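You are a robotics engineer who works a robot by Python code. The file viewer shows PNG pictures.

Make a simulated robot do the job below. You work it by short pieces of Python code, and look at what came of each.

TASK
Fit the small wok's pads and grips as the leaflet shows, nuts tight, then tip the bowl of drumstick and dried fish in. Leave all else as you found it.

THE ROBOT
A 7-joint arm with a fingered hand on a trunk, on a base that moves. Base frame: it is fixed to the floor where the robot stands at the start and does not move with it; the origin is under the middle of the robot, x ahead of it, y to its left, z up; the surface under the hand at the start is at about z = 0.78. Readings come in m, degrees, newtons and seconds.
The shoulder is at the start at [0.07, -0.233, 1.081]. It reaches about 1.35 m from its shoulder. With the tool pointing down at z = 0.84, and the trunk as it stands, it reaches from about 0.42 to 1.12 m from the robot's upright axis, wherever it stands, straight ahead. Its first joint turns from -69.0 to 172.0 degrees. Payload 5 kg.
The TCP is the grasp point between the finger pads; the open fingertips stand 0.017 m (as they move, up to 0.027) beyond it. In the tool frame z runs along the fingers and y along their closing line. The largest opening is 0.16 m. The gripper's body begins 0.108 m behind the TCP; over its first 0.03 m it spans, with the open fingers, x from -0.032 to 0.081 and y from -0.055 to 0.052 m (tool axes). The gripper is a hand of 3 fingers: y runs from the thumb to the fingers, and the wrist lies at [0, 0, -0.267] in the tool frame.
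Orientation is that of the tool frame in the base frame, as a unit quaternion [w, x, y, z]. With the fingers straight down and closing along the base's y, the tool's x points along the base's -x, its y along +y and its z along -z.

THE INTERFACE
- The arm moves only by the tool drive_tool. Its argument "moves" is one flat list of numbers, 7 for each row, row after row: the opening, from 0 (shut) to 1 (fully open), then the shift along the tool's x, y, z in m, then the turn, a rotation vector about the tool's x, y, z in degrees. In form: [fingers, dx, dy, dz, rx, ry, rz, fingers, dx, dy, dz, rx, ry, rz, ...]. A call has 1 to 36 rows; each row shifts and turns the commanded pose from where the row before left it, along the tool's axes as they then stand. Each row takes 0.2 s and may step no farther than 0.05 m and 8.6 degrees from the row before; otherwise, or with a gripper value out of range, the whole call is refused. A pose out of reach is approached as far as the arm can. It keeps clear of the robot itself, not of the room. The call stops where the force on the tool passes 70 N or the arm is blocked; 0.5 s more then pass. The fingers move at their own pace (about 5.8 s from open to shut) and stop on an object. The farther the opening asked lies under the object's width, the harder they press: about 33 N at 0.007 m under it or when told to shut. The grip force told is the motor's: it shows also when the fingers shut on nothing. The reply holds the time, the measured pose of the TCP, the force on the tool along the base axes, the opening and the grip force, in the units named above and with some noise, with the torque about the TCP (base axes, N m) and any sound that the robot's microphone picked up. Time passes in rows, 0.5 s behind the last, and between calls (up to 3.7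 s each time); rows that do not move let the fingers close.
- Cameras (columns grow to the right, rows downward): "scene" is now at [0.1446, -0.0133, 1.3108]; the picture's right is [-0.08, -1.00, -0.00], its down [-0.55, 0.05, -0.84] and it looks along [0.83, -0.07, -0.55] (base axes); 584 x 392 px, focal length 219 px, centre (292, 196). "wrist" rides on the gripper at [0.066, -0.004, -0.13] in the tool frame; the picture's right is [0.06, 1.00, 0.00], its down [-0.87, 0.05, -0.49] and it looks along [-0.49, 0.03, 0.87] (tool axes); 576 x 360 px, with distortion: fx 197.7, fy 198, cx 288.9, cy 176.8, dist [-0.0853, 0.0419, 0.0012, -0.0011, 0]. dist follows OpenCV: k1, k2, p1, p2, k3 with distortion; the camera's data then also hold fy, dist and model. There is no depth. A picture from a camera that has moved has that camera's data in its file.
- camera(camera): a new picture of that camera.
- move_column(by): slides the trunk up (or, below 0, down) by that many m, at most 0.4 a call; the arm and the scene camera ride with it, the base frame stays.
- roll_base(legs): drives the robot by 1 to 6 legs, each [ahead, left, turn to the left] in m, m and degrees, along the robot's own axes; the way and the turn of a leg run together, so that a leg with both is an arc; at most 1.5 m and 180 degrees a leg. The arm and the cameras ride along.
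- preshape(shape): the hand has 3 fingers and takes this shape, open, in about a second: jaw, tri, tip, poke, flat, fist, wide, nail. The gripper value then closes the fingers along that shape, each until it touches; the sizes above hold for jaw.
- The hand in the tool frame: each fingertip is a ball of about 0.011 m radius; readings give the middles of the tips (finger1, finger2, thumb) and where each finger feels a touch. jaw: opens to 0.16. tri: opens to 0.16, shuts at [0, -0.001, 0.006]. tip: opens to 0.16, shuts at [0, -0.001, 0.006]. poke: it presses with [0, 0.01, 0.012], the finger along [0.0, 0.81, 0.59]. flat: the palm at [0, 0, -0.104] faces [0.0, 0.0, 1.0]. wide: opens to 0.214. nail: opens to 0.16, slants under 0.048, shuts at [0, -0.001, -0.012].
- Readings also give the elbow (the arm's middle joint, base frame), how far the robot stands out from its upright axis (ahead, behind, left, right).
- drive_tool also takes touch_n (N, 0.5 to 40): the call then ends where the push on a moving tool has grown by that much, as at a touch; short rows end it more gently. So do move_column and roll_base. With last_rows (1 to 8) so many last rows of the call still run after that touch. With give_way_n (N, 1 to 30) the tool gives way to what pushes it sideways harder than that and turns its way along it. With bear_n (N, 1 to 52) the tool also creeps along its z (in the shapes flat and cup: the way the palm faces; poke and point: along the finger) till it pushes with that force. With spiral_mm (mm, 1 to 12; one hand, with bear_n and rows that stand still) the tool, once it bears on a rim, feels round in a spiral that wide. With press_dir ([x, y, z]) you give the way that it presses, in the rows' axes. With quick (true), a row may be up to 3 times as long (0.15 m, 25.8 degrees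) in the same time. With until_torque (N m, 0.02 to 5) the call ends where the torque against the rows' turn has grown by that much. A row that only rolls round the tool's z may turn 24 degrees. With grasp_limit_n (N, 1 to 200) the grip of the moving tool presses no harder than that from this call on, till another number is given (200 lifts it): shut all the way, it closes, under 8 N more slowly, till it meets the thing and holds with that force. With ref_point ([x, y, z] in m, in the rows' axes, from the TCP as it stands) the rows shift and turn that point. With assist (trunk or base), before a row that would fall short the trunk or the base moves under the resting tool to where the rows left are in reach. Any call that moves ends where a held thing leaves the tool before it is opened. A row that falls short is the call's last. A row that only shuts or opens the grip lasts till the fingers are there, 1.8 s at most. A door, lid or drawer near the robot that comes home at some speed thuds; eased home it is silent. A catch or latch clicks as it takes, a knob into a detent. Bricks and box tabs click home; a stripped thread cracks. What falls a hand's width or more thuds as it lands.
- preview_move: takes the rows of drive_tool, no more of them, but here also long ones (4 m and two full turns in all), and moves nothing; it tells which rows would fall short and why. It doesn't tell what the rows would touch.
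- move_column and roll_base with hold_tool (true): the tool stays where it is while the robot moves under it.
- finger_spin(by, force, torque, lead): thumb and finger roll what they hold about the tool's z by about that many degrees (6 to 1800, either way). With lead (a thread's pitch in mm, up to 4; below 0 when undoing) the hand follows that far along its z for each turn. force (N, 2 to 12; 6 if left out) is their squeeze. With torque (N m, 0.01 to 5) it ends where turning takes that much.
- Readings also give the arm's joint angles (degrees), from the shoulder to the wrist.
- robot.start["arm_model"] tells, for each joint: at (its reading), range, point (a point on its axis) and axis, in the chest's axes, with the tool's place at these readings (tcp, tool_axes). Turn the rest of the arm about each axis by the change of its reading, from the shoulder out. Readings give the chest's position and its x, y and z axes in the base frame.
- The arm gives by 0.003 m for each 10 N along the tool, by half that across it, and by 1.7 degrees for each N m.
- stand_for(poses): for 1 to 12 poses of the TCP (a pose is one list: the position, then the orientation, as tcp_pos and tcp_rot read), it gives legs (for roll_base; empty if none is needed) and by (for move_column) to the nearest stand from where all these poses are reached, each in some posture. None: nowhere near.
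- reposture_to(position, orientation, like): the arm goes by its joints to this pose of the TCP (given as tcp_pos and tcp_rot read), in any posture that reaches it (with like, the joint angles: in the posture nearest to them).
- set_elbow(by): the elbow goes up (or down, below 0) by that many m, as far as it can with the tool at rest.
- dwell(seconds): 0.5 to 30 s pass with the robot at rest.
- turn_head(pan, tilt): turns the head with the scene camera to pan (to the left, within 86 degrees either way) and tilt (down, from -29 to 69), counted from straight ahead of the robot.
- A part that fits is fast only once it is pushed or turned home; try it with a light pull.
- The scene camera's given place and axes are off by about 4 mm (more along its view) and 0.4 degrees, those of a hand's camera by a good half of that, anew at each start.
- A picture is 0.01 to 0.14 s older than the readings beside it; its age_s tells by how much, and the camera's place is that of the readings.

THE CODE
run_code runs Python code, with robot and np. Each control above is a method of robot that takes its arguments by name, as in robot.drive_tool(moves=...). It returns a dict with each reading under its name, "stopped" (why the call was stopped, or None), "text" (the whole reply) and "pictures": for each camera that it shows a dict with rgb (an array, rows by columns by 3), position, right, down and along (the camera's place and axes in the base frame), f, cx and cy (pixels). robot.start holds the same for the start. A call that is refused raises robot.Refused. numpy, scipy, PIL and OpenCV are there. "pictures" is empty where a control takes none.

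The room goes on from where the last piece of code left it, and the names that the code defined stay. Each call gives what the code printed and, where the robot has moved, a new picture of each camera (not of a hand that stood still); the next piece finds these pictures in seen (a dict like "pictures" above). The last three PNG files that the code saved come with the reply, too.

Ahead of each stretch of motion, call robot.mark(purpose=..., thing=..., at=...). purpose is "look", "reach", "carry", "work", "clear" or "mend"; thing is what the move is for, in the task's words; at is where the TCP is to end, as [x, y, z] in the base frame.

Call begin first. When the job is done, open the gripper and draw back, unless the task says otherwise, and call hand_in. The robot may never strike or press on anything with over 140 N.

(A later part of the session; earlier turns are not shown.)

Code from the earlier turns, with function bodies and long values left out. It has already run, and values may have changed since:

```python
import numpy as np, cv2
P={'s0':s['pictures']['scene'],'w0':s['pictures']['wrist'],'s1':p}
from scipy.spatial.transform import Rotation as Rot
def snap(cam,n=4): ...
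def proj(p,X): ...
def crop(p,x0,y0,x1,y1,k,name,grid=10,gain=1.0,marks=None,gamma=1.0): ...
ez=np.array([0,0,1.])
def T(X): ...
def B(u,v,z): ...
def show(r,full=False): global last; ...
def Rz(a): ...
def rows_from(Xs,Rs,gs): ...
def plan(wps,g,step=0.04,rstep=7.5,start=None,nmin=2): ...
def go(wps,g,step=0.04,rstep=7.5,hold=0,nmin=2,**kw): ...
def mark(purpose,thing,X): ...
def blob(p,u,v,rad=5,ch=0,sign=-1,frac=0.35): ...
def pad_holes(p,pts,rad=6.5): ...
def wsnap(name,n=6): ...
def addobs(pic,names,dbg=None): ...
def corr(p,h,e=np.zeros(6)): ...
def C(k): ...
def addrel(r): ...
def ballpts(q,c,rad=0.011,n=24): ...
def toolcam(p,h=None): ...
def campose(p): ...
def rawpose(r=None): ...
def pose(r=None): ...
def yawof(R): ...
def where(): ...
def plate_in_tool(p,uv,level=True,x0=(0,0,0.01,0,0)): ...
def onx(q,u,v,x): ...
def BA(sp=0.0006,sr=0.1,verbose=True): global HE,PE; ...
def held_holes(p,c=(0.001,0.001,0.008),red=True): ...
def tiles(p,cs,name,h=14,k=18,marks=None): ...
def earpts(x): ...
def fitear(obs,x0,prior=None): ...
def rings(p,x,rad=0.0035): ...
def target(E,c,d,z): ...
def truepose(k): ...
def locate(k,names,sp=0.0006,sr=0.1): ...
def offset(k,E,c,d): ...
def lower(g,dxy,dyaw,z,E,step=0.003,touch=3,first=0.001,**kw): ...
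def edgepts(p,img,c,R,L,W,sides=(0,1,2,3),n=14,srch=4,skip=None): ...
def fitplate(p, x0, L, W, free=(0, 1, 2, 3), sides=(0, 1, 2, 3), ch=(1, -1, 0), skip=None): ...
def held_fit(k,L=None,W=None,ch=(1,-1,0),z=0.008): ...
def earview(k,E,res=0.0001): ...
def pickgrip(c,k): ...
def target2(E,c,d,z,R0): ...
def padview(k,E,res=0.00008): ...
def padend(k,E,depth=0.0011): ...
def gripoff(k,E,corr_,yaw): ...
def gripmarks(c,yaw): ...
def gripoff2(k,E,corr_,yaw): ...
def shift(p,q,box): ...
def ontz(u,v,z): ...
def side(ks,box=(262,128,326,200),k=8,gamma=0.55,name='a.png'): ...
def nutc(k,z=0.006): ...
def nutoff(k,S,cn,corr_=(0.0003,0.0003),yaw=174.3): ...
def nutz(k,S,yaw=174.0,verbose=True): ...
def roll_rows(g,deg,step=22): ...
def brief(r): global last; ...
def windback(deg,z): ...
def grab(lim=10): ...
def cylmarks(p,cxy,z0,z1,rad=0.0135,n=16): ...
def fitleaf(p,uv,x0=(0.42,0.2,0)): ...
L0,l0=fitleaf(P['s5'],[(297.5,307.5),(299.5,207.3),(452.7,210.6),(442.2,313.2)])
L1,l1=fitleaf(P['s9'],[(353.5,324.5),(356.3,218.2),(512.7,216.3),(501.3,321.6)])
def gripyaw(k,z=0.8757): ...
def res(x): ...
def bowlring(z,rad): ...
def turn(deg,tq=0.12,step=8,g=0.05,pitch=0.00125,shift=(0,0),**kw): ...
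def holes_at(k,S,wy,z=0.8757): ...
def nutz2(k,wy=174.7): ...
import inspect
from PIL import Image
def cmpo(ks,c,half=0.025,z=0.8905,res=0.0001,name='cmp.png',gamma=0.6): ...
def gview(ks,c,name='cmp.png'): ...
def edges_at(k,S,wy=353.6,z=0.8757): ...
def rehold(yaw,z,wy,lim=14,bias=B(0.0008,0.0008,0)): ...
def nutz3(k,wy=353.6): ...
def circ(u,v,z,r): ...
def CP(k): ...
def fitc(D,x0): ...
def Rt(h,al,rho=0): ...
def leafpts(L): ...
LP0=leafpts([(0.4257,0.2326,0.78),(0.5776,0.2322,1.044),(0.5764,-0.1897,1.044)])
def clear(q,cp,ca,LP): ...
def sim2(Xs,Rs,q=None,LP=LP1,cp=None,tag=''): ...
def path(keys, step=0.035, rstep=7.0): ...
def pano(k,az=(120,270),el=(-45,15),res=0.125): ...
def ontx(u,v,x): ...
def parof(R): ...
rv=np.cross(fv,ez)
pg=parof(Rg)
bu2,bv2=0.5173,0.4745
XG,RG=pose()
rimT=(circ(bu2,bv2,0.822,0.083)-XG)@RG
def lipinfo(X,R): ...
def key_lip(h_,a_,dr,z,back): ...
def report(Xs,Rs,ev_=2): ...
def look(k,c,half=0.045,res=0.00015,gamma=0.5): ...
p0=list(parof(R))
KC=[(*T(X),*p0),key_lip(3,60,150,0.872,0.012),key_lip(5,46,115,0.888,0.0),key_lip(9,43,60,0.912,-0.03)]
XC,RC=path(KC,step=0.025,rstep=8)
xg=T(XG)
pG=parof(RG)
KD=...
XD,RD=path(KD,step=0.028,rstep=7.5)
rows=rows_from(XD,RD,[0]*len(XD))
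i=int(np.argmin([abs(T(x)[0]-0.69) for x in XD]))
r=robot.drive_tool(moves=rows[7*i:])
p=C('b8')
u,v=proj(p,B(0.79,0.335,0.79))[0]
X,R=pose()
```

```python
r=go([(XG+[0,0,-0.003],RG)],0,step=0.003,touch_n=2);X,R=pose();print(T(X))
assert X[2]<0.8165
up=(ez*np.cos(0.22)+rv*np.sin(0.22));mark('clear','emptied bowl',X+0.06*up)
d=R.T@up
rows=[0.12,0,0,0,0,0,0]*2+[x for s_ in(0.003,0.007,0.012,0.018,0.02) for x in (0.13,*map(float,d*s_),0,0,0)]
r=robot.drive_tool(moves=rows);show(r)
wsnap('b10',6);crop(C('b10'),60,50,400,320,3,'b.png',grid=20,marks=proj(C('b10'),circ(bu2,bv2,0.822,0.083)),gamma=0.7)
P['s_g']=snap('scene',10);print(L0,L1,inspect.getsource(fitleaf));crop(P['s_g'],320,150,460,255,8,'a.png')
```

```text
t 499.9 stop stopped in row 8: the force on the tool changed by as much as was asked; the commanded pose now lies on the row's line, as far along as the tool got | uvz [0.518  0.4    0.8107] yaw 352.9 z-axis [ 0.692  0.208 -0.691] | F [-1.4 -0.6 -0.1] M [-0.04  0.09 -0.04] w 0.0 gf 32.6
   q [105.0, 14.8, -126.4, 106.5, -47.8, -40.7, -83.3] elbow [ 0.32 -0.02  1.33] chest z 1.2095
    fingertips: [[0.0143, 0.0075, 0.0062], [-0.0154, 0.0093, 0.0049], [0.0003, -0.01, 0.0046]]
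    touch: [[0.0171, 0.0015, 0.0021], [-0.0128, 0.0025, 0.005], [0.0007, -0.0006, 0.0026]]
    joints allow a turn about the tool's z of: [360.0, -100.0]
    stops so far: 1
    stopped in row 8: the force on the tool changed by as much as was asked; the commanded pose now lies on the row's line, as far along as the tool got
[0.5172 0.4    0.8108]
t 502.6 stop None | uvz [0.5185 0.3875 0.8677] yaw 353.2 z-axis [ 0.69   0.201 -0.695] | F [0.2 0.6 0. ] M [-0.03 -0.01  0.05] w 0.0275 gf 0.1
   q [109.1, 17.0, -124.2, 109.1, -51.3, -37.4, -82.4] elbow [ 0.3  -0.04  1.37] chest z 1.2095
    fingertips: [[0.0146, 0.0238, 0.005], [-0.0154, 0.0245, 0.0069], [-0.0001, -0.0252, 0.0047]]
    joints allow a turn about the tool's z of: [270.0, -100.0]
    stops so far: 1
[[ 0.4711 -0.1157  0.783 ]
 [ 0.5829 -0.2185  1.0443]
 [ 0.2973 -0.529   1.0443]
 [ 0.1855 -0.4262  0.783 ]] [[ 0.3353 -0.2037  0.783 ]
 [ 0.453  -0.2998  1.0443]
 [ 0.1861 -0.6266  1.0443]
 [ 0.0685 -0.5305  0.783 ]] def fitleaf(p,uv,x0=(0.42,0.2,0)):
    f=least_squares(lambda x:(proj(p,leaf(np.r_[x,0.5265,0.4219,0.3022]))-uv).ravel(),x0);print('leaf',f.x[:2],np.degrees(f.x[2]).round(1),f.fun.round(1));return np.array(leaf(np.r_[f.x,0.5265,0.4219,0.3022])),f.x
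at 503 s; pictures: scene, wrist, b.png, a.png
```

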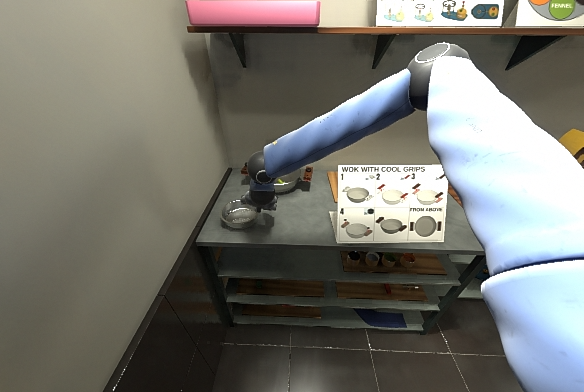

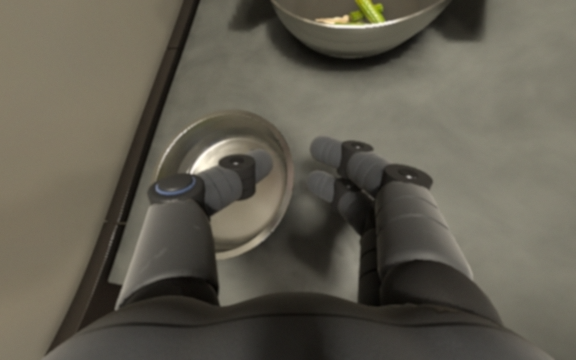

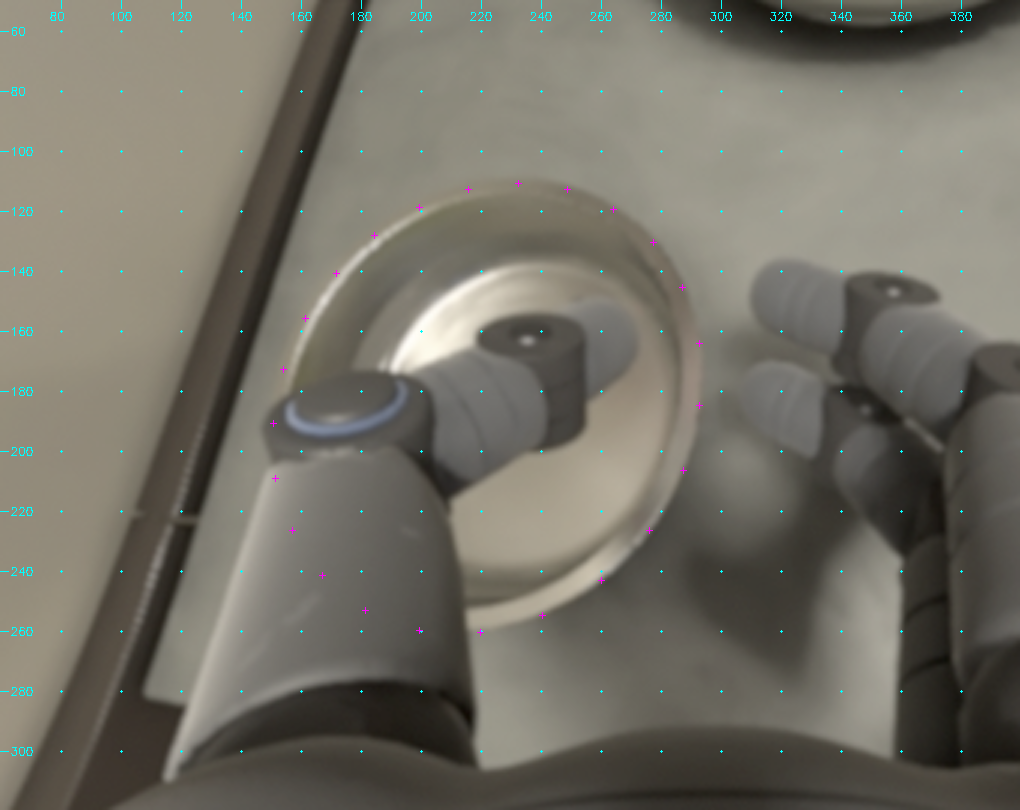

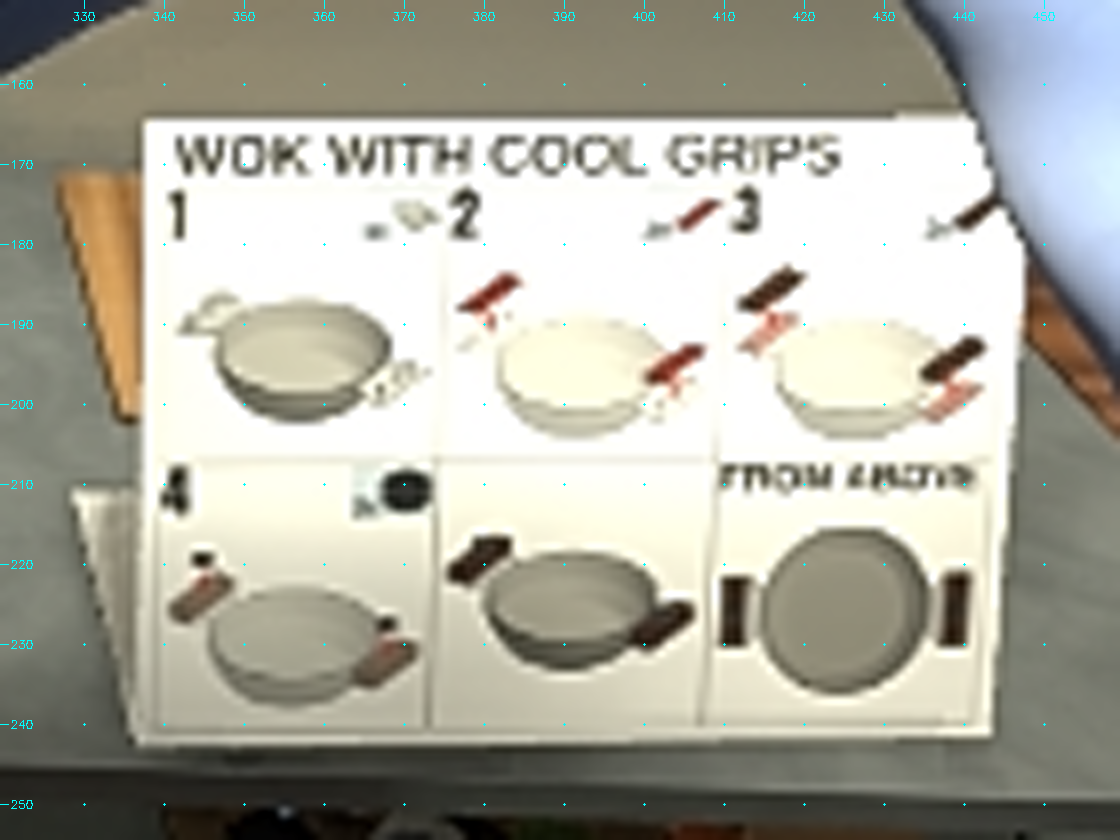

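```python
Lc,xc=fitleaf(P['s_g'],np.array([(336.8,242.4),(337.6,164.4),(448.7,163.9),(443.5,241.4)]),(0.39,0.08,0.05));print(T(Lc),T(L1))
def leafpose(L,psi,along=0.15,depth=0.022):
    el=(L[1]-L[2]);el/=np.linalg.norm(el);s=L[0]-L[1];s/=np.linalg.norm(s);n=np.cross(el,s);n*=np.sign(n[2]);a=np.radians(psi)
    z=np.cos(a)*s+np.sin(a)*el;R=np.stack([np.cross(n,z),n,z],1);return L[1]-along*el+depth*s-0.0015*n-0.005*z,R
def via(keys,step=0.04,rstep=7.5,start=None):
    _,Xs,Rs=plan(keys,0,step,rstep,start=start);return list(Xs),Rs
X,R=pose()
for psi in(0,15,30):
    G1,R1=leafpose(L1,psi);G0,R0=leafpose(L0,psi);print(psi,T(G1),T(G0),T(R1[:,2]))
    Rm=Rot.from_rotvec(0.55*Rot.from_matrix(R1@R.T).as_rotvec()).as_matrix()@R
    Xs,Rs=via([(B(0.55,0.33,1.0),Rot.from_rotvec(0.25*Rot.from_matrix(R1@R.T).as_rotvec()).as_matrix()@R),(B(0.56,0.15,1.09),Rm),(G1-0.07*R1[:,2],R1)])
    q=sim2(Xs,Rs,tag=' pre');q=sim2(*via([(G1,R1)],start=(Xs[-1],R1)),q,tag=' in');q=sim2(*via([(G0,R0)],start=(G1,R1)),q,tag=' slide');q=sim2(*via([(G0-0.06*R0[:,2],R0)],start=(G0,R0)),q,LP=LP0,tag=' out')
```

```text
leaf [0.3875 0.0761] 3.2 [-0.3  0.2 -0.1  0.   0.3 -0.4  0.2 -0.2]
[[ 0.3875  0.0761  0.783 ]
 [ 0.5391  0.0846  1.0443]
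 [ 0.5626 -0.3367  1.0443]
 [ 0.4109 -0.3451  0.783 ]] [[ 0.385   0.076   0.783 ]
 [ 0.5366  0.0845  1.0443]
 [ 0.5602 -0.3368  1.0443]
 [ 0.4086 -0.3453  0.783 ]]
0 [ 0.5377 -0.0657  1.0288] [0.5699 0.0822 1.0288] [-0.5017 -0.0281 -0.8646]
 pre [ 125.   27. -147.   78.  -84.   58.  -56.] el [ 0.24 -0.15  1.48] w5 [0.58 0.05 1.32] err 0.131 dq 8 {'leaf': 0.021, 'shelf': 0.07, 'brk': 0.216, 'wall': 0.216, 'table': 0.116}
 in [ 122.   28. -147.   77.  -84.   56.  -57.] el [ 0.25 -0.16  1.45] w5 [0.59 0.04 1.28] err 0.131 dq 1 {'leaf': -0.011, 'shelf': 0.122, 'brk': 0.236, 'wall': 0.339, 'table': 0.251}
 slide [ 119.   16. -147.   68.  -84.   66.  -53.] el [ 0.27 -0.05  1.45] w5 [0.61 0.16 1.29] err 0.085 dq 3 {'leaf': -0.011, 'shelf': 0.123, 'brk': 0.25, 'wall': 0.303, 'table': 0.251}
 out [ 122.   16. -147.   69.  -84.   67.  -52.] el [ 0.26 -0.05  1.47] w5 [0.6  0.16 1.32] err 0.107 dq 1 {'leaf': 0.006, 'shelf': 0.102, 'brk': 0.26, 'wall': 0.303, 'table': 0.268}
15 [ 0.5377 -0.067   1.0287] [0.5698 0.0809 1.0287] [-0.4991  0.2312 -0.8351]
 pre [ 124.   32. -147.   72.  -84.   67.  -61.] el [ 0.23 -0.2   1.46] w5 [ 0.6  -0.04  1.33] err 0.105 dq 9 {'leaf': 0.036, 'shelf': 0.045, 'brk': 0.157, 'wall': 0.217, 'table': 0.116}
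 in [ 122.   32. -147.   71.  -84.   66.  -62.] el [ 0.24 -0.2   1.44] w5 [ 0.61 -0.04  1.3 ] err 0.105 dq 1 {'leaf': 0.004, 'shelf': 0.096, 'brk': 0.185, 'wall': 0.316, 'table': 0.267}
 slide [ 119.   19. -147.   61.  -84.   73.  -58.] el [ 0.27 -0.08  1.44] w5 [0.64 0.1  1.32] err 0.056 dq 3 {'leaf': 0.004, 'shelf': 0.081, 'brk': 0.194, 'wall': 0.272, 'table': 0.267}
 out [ 123.   16. -147.   57.  -84.   62.  -58.] el [ 0.26 -0.05  1.48] w5 [0.64 0.12 1.41] err 0.020 dq 6 {'leaf': 0.038, 'shelf': 0.018, 'brk': 0.168, 'wall': 0.269, 'table': 0.298}
30 [ 0.5375 -0.0682  1.0282] [0.5696 0.0797 1.0282] [-0.4625  0.4748 -0.7487]
 pre [ 123.   37. -147.   67.  -84.   77.  -65.] el [ 0.22 -0.24  1.43] w5 [ 0.62 -0.13  1.32] err 0.079 dq 12 {'leaf': 0.04, 'shelf': 0.031, 'brk': 0.13, 'wall': 0.217, 'table': 0.116}
 in [ 120.   36. -147.   65.  -84.   77.  -66.] el [ 0.24 -0.23  1.41] w5 [ 0.63 -0.12  1.29] err 0.079 dq 2 {'leaf': 0.012, 'shelf': 0.094, 'brk': 0.168, 'wall': 0.304, 'table': 0.272}
 slide [ -66.  -23. -147.  144.  -84.  -48.  172.] el [-0.75  0.15  1.03] w5 [-0.52  0.2   1.39] err 1.440 dq 222 {'leaf': 0.012, 'shelf': 0.099, 'brk': 0.16, 'wall': 0.287, 'table': -0.361}
 out [ 158.   93. -147.  144.  -62.  -76.   23.] el [-0.11 -0.55  1.19] w5 [ 0.11 -0.19  1.26] err 1.262 dq 154 {'leaf': 0.261, 'shelf': 0.436, 'brk': 0.531, 'wall': 0.285, 'table': -0.127}
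at 503 s; pictures: none, as the robot has not moved
```

```python
def pushpose(L,gap,up_=0.13):
    el=(L[1]-L[2]);el/=np.linalg.norm(el);s=L[0]-L[1];s/=np.linalg.norm(s);n=np.cross(el,s);n*=np.sign(n[2])
    R=np.stack([-el,np.cross(-n,-el),-n],1)@Rz(6.5)
    return L[3]-up_*s-gap*el-R@np.array([-0.0195,0,-0.028]),R
Gp,Rp=pushpose(Lc,0.025);Ge,Re=pushpose(L0,0.0)
print(T(Gp),parof(Rp),T(Ge),parof(Re));print('thumb/finger side v',T(Gp+Rp@[-0.0125,-0.062,-0.03]),T(Gp+Rp@[-0.0265,0.062,-0.03]))
X,R=pose();pp=parof(Rp)
KE=[(*T(X),*parof(R)),(0.52,0.27,1.02,12,40,25),(0.45,-0.05,1.035,0,45,60),(*T(Gp-0.085*Rp[:,2]+[0,0,0.03]),*pp),(*T(Gp),*pp)]
XE,RE=path(KE,step=0.04,rstep=7.5);print(len(XE))
q=sim2(XE,RE);sim2(*via([(Ge,Re)],start=(Gp,Rp)),q,LP=LP0)
LPd=np.array([T(Lc[0]+(Lc[1]-Lc[0])*a+(Lc[2]-Lc[1])*b) for a in np.linspace(0,1,40) for b in np.linspace(0,1,50)])
hT=np.array([[x,y,z] for x in(-0.015,0.015) for y,z in((0.043,0.006),(0.06,-0.017),(0.065,-0.055))]+[[0,-y,z] for y,z in((0.043,0.006),(0.06,-0.017),(0.065,-0.055))])
print([round(float(np.linalg.norm(T(x+hT@r_.T)[:,None]-LPd,axis=2).min()-0.013),3) for x,r_ in zip(XE,RE)])
rowsE=rows_from(XE,RE,[0.3]*len(XE));print(robot.preview_move(moves=rowsE[:7*36])['text'])
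crop(P['s_b'],420,170,584,350,6,'a.png',grid=20,marks=proj(P['s_b'],[Gp,Gp+Rp@[0.085,0,-0.13],np.r_[Gp[:2],0.78]]))
```

```text
[ 0.5017 -0.3845  0.8794] (np.float64(3.189776926445246), np.float64(59.83377208636218), np.float64(96.5)) [ 0.5129 -0.2089  0.8794] (np.float64(-0.15645731088609105), np.float64(59.83377208636218), np.float64(96.5))
thumb/finger side v [ 0.5071 -0.3788  0.949 ] [ 0.4446 -0.3543  0.8438]
37
 [ 141.  109. -145.  111.  -27.  -22.  -90.] el [-0.22 -0.54  1.06] w5 [ 0.2  -0.44  1.05] err 0.000 dq 7 {'leaf': 0.046, 'shelf': 0.328, 'brk': 0.443, 'wall': 0.217, 'table': 0.105}
 [ 124.   85. -147.  122.  -11.  -43.  -68.] el [-0.06 -0.54  1.22] w5 [ 0.23 -0.27  1.06] err 0.000 dq 6 {'leaf': 0.04, 'shelf': 0.524, 'brk': 0.588, 'wall': 0.531, 'table': 0.105}
[0.22, 0.217, 0.206, 0.191, 0.176, 0.16, 0.145, 0.129, 0.112, 0.092, 0.07, 0.05, 0.034, 0.018, 0.025, 0.03, 0.029, 0.037, 0.044, 0.049, 0.053, 0.057, 0.06, 0.062, 0.064, 0.065, 0.065, 0.065, 0.065, 0.062, 0.06, 0.055, 0.041, 0.022, 0.013, 0.01, 0.012]
every row is in reach
fingertips at the last pose, as now bent (base frame): [[0.099, -0.628, 0.856], [0.119, -0.606, 0.857], [0.123, -0.636, 0.9]]
at 503 s; pictures: scene, wrist, a.png
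```

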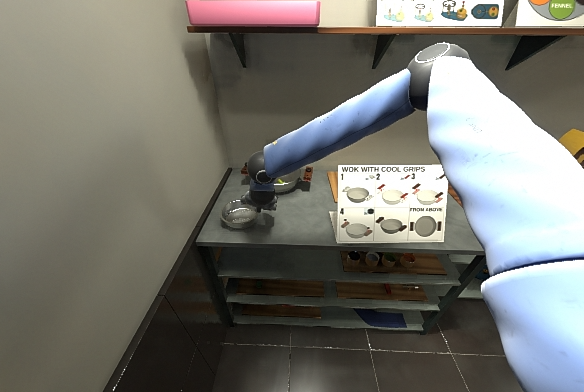

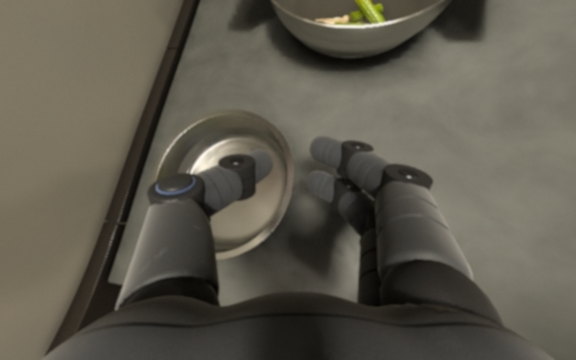

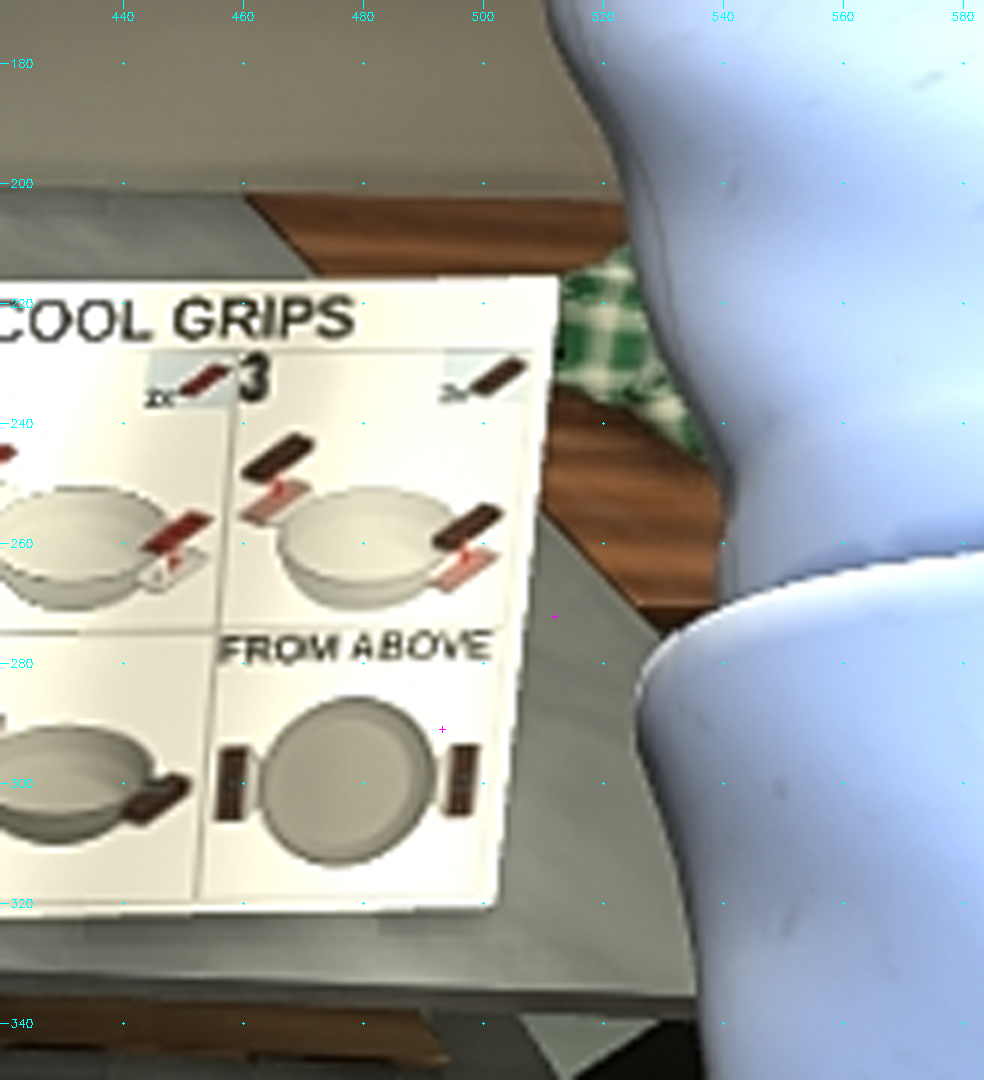

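```python
X,R=pose();mark('look','room for the elbow beside the leaflet',X)
r=robot.turn_head(pan=-72,tilt=25);P['s_h']=snap('scene',4)
crop(P['s_h'],0,0,584,392,2,'a.png',grid=100,marks=proj(P['s_h'],[B(u,v,z) for u,v,z in((-0.22,-0.56,1.06),(-0.06,-0.56,1.22),(0.1,-0.5,1.3),(0.2,-0.44,1.05))]))
```

```text
at 504 s; pictures: scene, wrist, a.png
```

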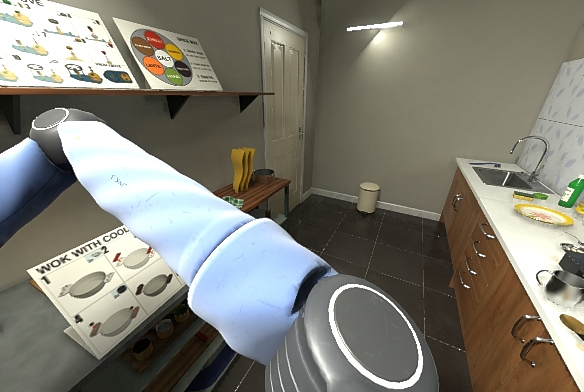

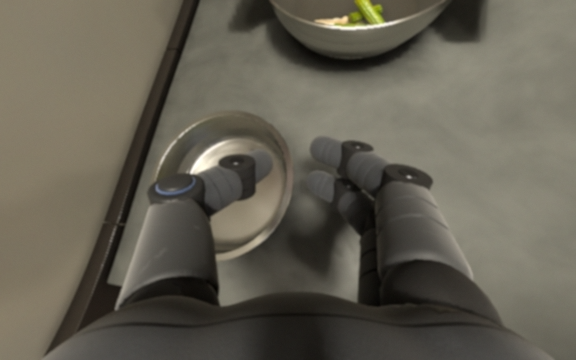

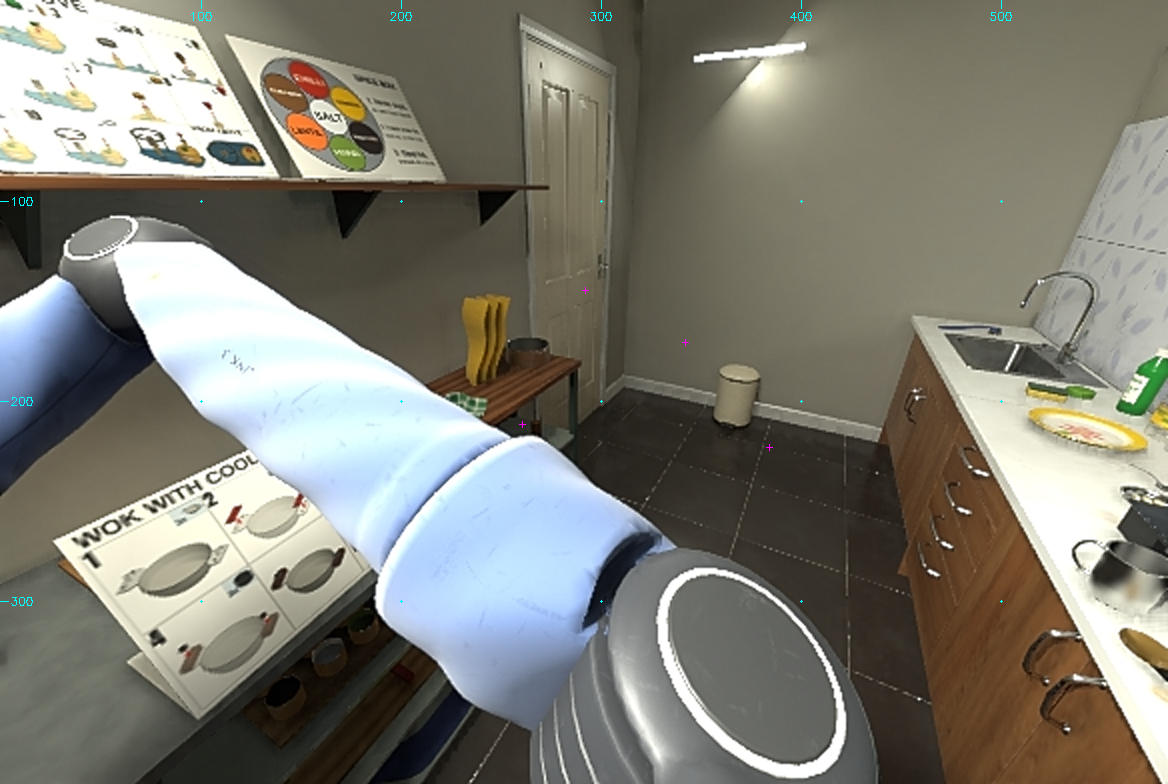

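```python
def pushpose(L,gap,up_=0.13):
    el=(L[1]-L[2]);el/=np.linalg.norm(el);s=L[0]-L[1];s/=np.linalg.norm(s);n=np.cross(el,s);n*=np.sign(n[2])
    R=np.stack([-el,np.cross(-n,-el),-n],1)@Rz(-6.5)
    return L[3]-up_*s-gap*el-R@np.array([-0.0195,0,-0.028]),R
Gp,Rp=pushpose(Lc,0.025);Ge,Re=pushpose(L0,0.0);pp=parof(Rp)
print('side',T(Gp+Rp@[-0.0125,-0.062,-0.03]),T(Gp+Rp@[-0.0265,0.062,-0.03]))
X,R=pose()
KE=[(*T(X),*parof(R)),(0.53,0.29,1.02,12,38,22),(0.435,-0.02,1.04,0,45,55),(*T(Gp-0.085*Rp[:,2]+[0,0,0.03]),*pp),(*T(Gp),*pp)]
XE,RE=path(KE,step=0.042,rstep=7.5)
cl=[round(float(np.linalg.norm(T(x+hT@r_.T)[:,None]-LPd,axis=2).min()-0.013),3) for x,r_ in zip(XE,RE)];print(cl);sim2(XE,RE)
assert min(cl)>0.02
rowsE=rows_from(XE,RE,[0.13]*3+[0.3]*(len(XE)-3));i=int(np.argmin([abs(T(x)[1]-0.29) for x in XE]))
mark('mend','leaflet',Gp)
robot.turn_head(pan=-22,tilt=34)
r=robot.drive_tool(moves=rowsE[:7*i]);wsnap('l0',10);assert not r['stopped']
r=robot.drive_tool(moves=rowsE[7*i:]);show(r);print(T(pose()[0]),T(Gp))
wsnap('l1',6);P['s_i']=snap('scene',8)
p=C('l0');u,v=proj(p,B(0.78,0.335,0.79))[0];print(u,v);crop(p,int(u-60),max(0,int(v-45)),int(u+60),int(v+50),9,'a.png',grid=50,gamma=0.8)
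```

```text
side [ 0.5071 -0.3647  0.9503] [ 0.4445 -0.3683  0.8425]
[0.219, 0.216, 0.207, 0.194, 0.18, 0.165, 0.149, 0.133, 0.116, 0.098, 0.075, 0.055, 0.04, 0.032, 0.044, 0.047, 0.052, 0.06, 0.064, 0.066, 0.068, 0.069, 0.07, 0.07, 0.07, 0.069, 0.067, 0.065, 0.065, 0.064, 0.06, 0.048, 0.031, 0.023, 0.024, 0.025]
 [ 141.  109. -145.  111.  -27.  -22. -102.] el [-0.21 -0.54  1.07] w5 [ 0.2  -0.44  1.06] err 0.000 dq 7 {'leaf': 0.046, 'shelf': 0.316, 'brk': 0.443, 'wall': 0.218, 'table': 0.109}
t 514.4 stop None | uvz [ 0.5079 -0.3835  0.8849] yaw 276.7 z-axis [ 0.863  0.05  -0.503] | F [0.6 0.3 0.3] M [ 0.03 -0.02  0.02] w 0.0639 gf 0.0
   q [123.5, 102.5, -134.4, 112.0, -20.0, -21.4, -97.3] elbow [-0.2  -0.56  1.14] chest z 1.21
    fingertips: [[0.0149, 0.0431, 0.005], [-0.0147, 0.0436, 0.0067], [-0.0004, -0.0437, 0.005]]
    joints allow a turn about the tool's z of: [270.0, -70.0]
    stops so far: 1
[ 0.5089 -0.3842  0.8869] [ 0.5039 -0.3844  0.8832]
290.35169015057085 69.9717214370732
at 514 s; pictures: scene, wrist, a.png
```

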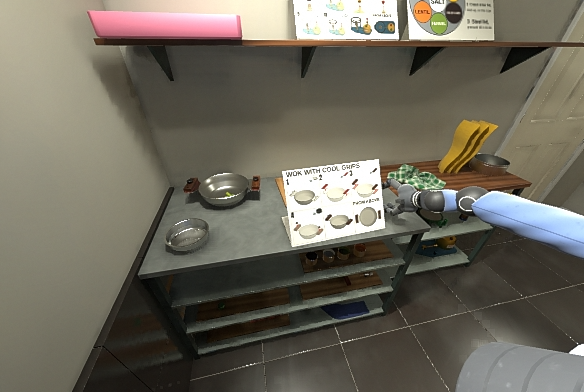

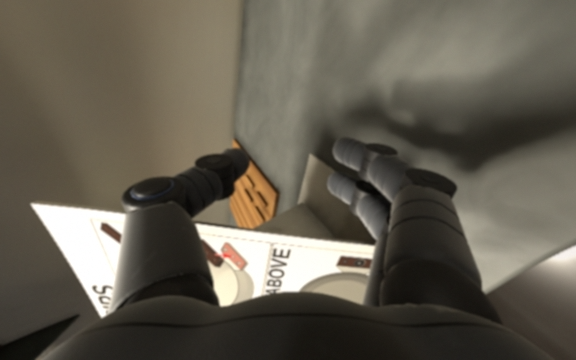

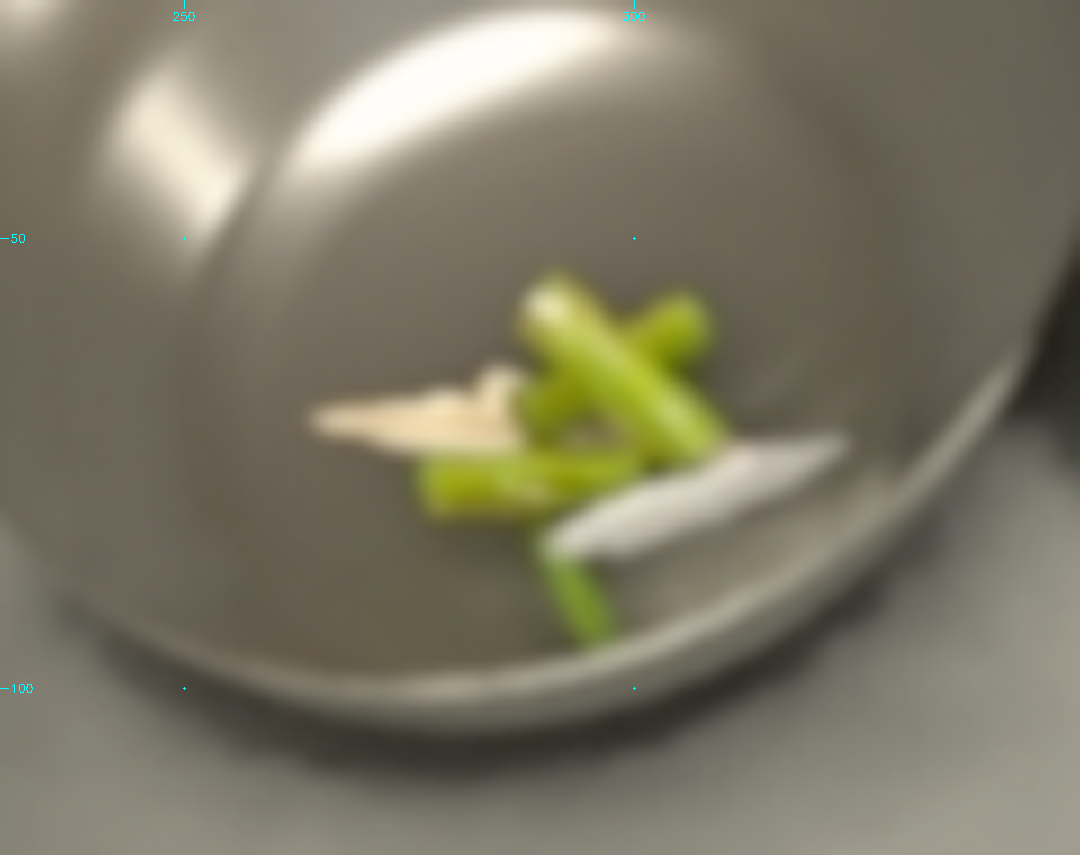

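```python
Gc,_=pushpose(Lc,0.0);mark('mend','leaflet',Ge)
Gm=Gc+0.55*(Ge-Gc);Rm=Rot.from_rotvec(0.55*Rot.from_matrix(Re@Rp.T).as_rotvec()).as_matrix()@Rp
r=go([(Gc,Rp),(Gm,Rm)],0.3,step=0.006,touch_n=8)
P['s_j']=snap('scene',8);crop(P['s_j'],235,145,415,265,6,'a.png',marks=proj(P['s_j'],np.vstack([L0,L1])))
```

```text
t 520.2 stop None | uvz [ 0.507  -0.2764  0.883 ] yaw 274.9 z-axis [ 0.863  0.023 -0.505] | F [ 0.2 -1.1 -0.7] M [-0.04  0.    0.05] w 0.0639 gf 0.0
   q [103.0, 93.1, -121.9, 119.9, -13.9, -34.7, -87.7] elbow [-0.13 -0.55  1.19] chest z 1.2105
    fingertips: [[0.0149, 0.0431, 0.005], [-0.015, 0.0427, 0.0065], [-0.0004, -0.0437, 0.005]]
    touch: [-, [-0.0257, 0.0593, -0.028], -]
    joints allow a turn about the tool's z of: [260.0, -80.0]
    stops so far: 1
at 520 s; pictures: scene, wrist, a.png
```

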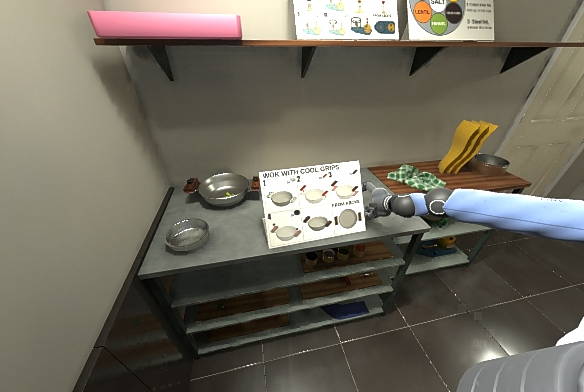

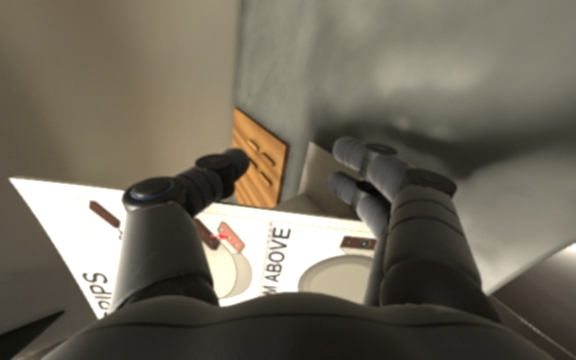

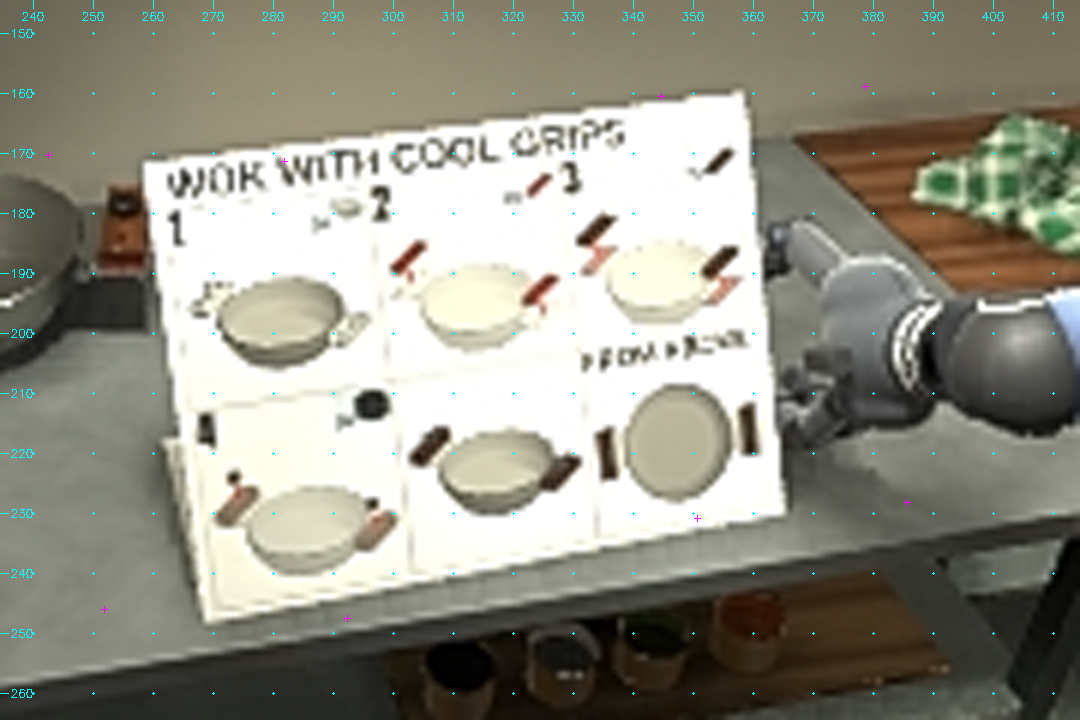

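```python
Lm,xm=fitleaf(P['s_j'],np.array([(268.6,248.4),(258.0,171.4),(358.6,159.6),(365.8,230.0)]),(0.40,0.16,0.03));print(T(Lm),T(L0))
X,R=pose();ct=lambda L:L[3]+0.22*(L[2]-L[3]);dX=ct(L0)-ct(Lm);print(T(dX))
assert abs(xm[2])<0.12 and np.linalg.norm(dX)<0.085
r=go([(X+dX,Re)],0.3,step=0.006,touch_n=8)
P['s_k']=snap('scene',8);crop(P['s_k'],215,145,395,265,6,'a.png',marks=proj(P['s_k'],L0))
```

```text
leaf [0.4008 0.1678] 2.1 [ 0.2 -0.3  0.2  0.4 -0.1  0.4 -0.3  0. ]
[[ 0.4008  0.1678  0.783 ]
 [ 0.5525  0.1734  1.0443]
 [ 0.5681 -0.2482  1.0443]
 [ 0.4164 -0.2538  0.783 ]] [[ 0.4257  0.2326  0.783 ]
 [ 0.5776  0.2322  1.0443]
 [ 0.5764 -0.1897  1.0443]
 [ 0.4246 -0.1893  0.783 ]]
[0.0082 0.0632 0.    ]
t 523.4 stop None | uvz [ 0.5152 -0.2136  0.8826] yaw 273.3 z-axis [ 0.865  0.001 -0.502] | F [-0.4 -1.5 -0.3] M [-0.06  0.01  0.05] w 0.0634 gf 0.1
   q [100.6, 86.9, -121.0, 122.5, -13.8, -43.1, -81.9] elbow [-0.07 -0.54  1.2 ] chest z 1.2105
    fingertips: [[0.0149, 0.0431, 0.005], [-0.0145, 0.0422, 0.0082], [-0.0004, -0.0437, 0.005]]
    touch: [-, [-0.0267, 0.0597, -0.0293], -]
    joints allow a turn about the tool's z of: [250.0, -90.0]
    stops so far: 1
at 523 s; pictures: scene, wrist, a.png
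```

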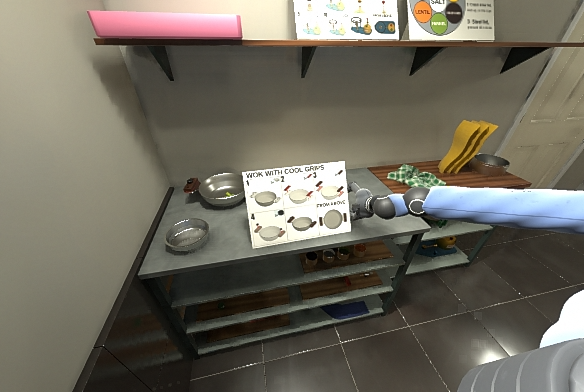

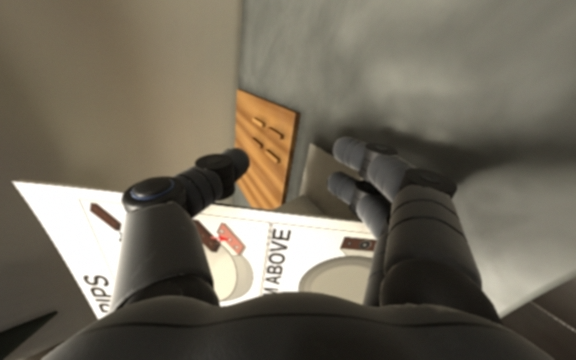

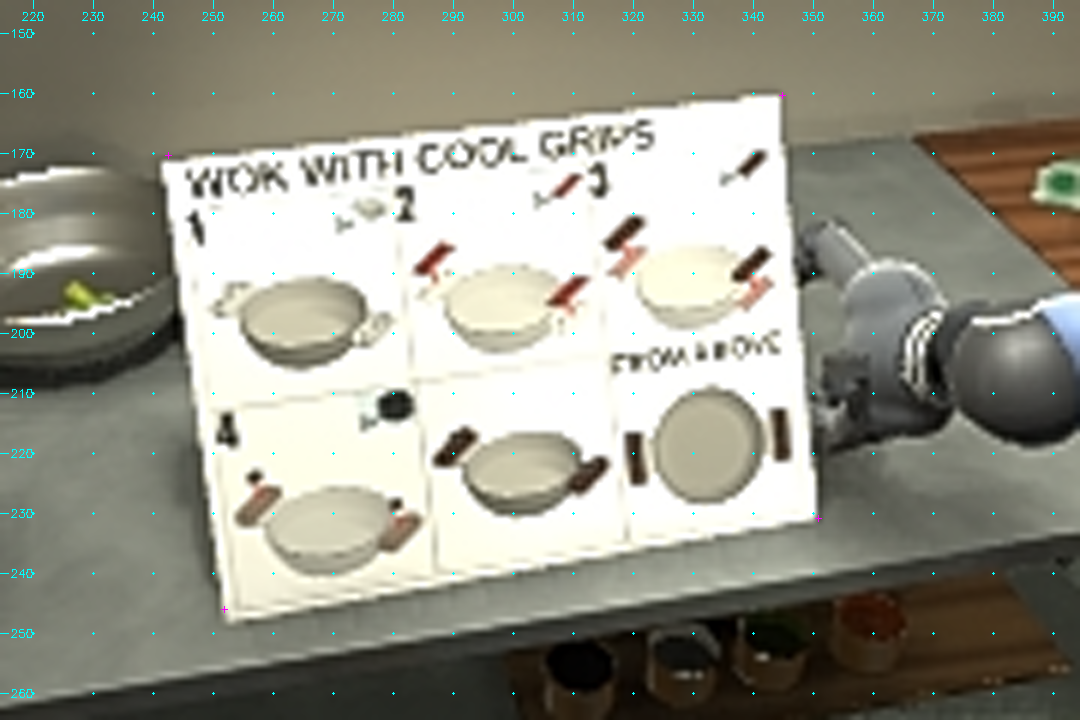

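```python
X,R=pose();E=B(0.43,-0.33,1.04);mark('clear','leaflet',E)
Xs,Rs=via([(X+B(-0.004,-0.035,0.004),R),(X+B(-0.055,-0.08,0.07),R),(E,Rt(0,48,83.5))],step=0.022)
r=robot.drive_tool(moves=rows_from(Xs,Rs,[0.3]*4+[0.75]*(len(Xs)-4)));show(r)
P['s_l']=snap('scene',10);p=P['s_l']
Lf,xf=fitleaf(p,np.array([(252.0,248.3),(241.0,171.4),(345.0,160.0),(351.2,231.2)]),(0.42,0.23,0.0));print('leaflet centre off',T(Lf.mean(0)-L0.mean(0)))
crop(p,150,145,390,275,5,'a.png',grid=50,marks=proj(p,np.vstack([L0,circ(0.514,0.474,0.824,0.083)[::3],circ(0.806,0.333,0.858,0.126)[::3],B(0.821,0.4947,0.89)])))
Image.fromarray(np.vstack([P['s0']['rgb'],P['s4']['rgb']])).resize((876,1176),Image.LANCZOS).save('b.png')
crop(C('l0'),130,0,470,160,4,'c.png',grid=50,gamma=0.8)
```

```text
t 526.7 stop None | uvz [ 0.4265 -0.3284  1.0398] yaw 274.6 z-axis [ 0.744  0.005 -0.668] | F [ 0.7 -0.2  0.6] M [ 0.02  0.04 -0.02] w 0.1594 gf 0.1
   q [109.9, 99.3, -94.8, 124.2, -62.9, -20.9, -67.9] elbow [-0.18 -0.57  1.19] chest z 1.2078
    fingertips: [[0.0152, 0.0915, 0.0052], [-0.0153, 0.0906, 0.0053], [-0.0001, -0.0922, 0.004]]
    joints allow a turn about the tool's z of: [240.0, -100.0]
    stops so far: 1
leaf [0.4116 0.2325] 1.1 [-0.1 -0.1  0.6  0.1 -0.6  0.5  0.   0. ]
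leaflet centre off [-0.0096  0.0016  0.    ]
at 527 s; pictures: scene, wrist, a.png, b.png, c.png
```

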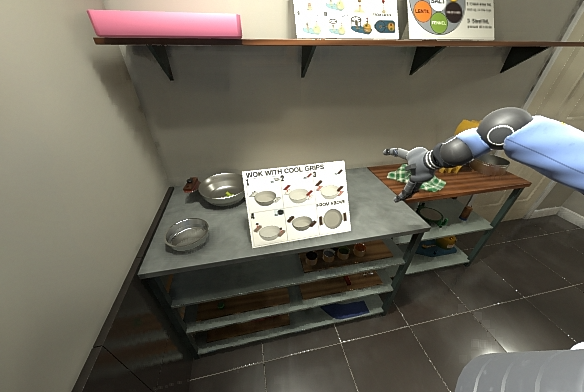

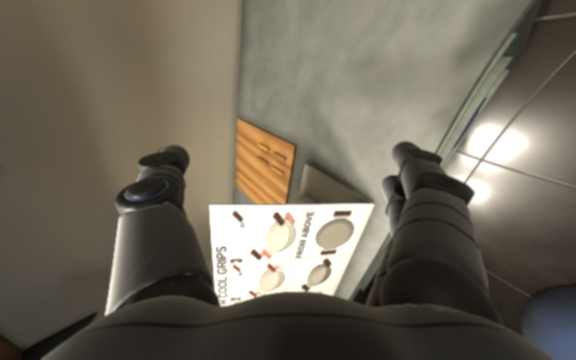

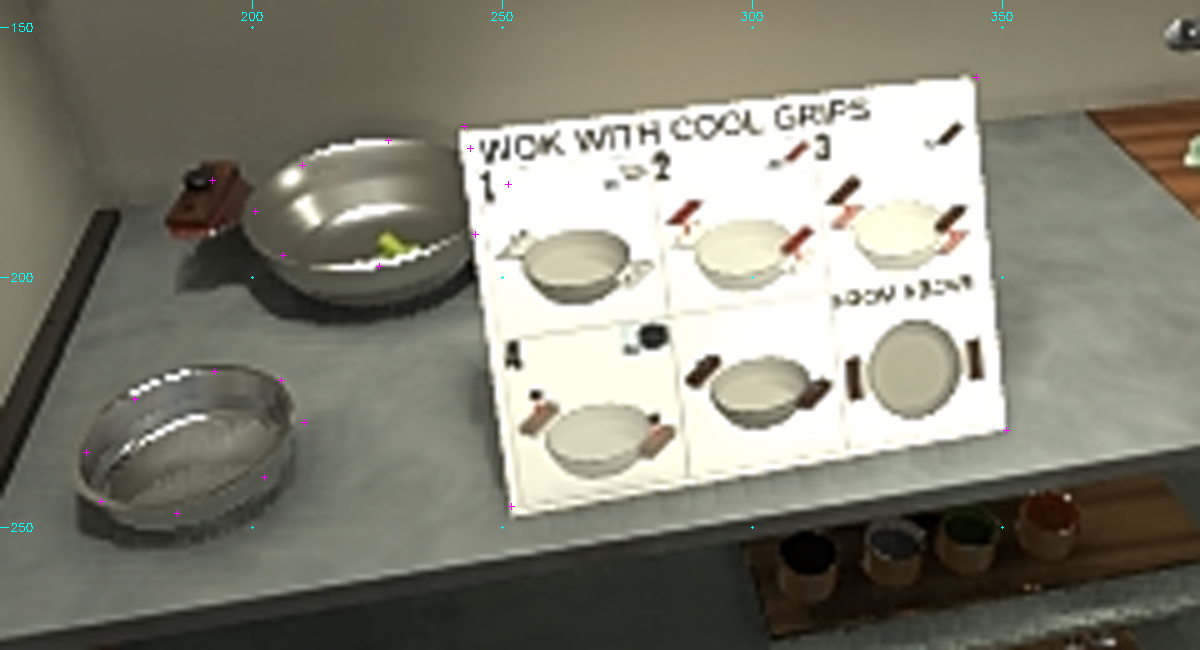

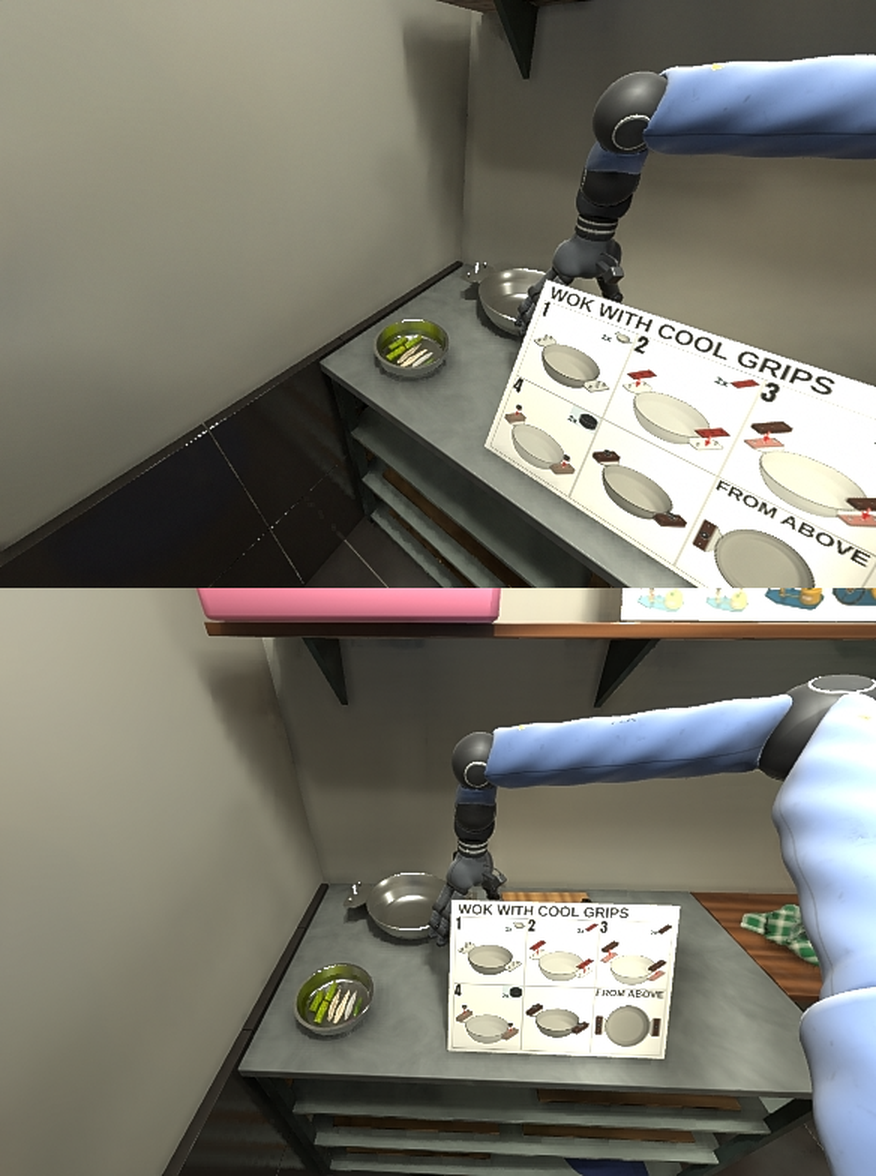

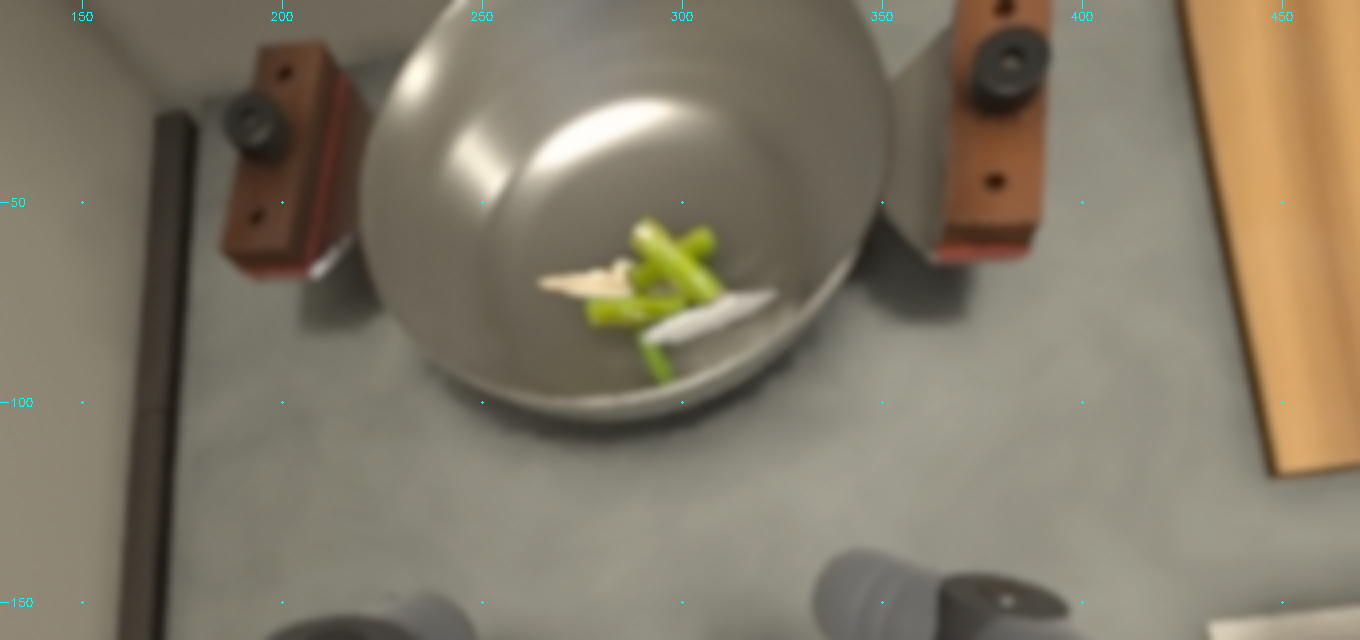

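Request:
hand_in()

```text
Handed in.
```

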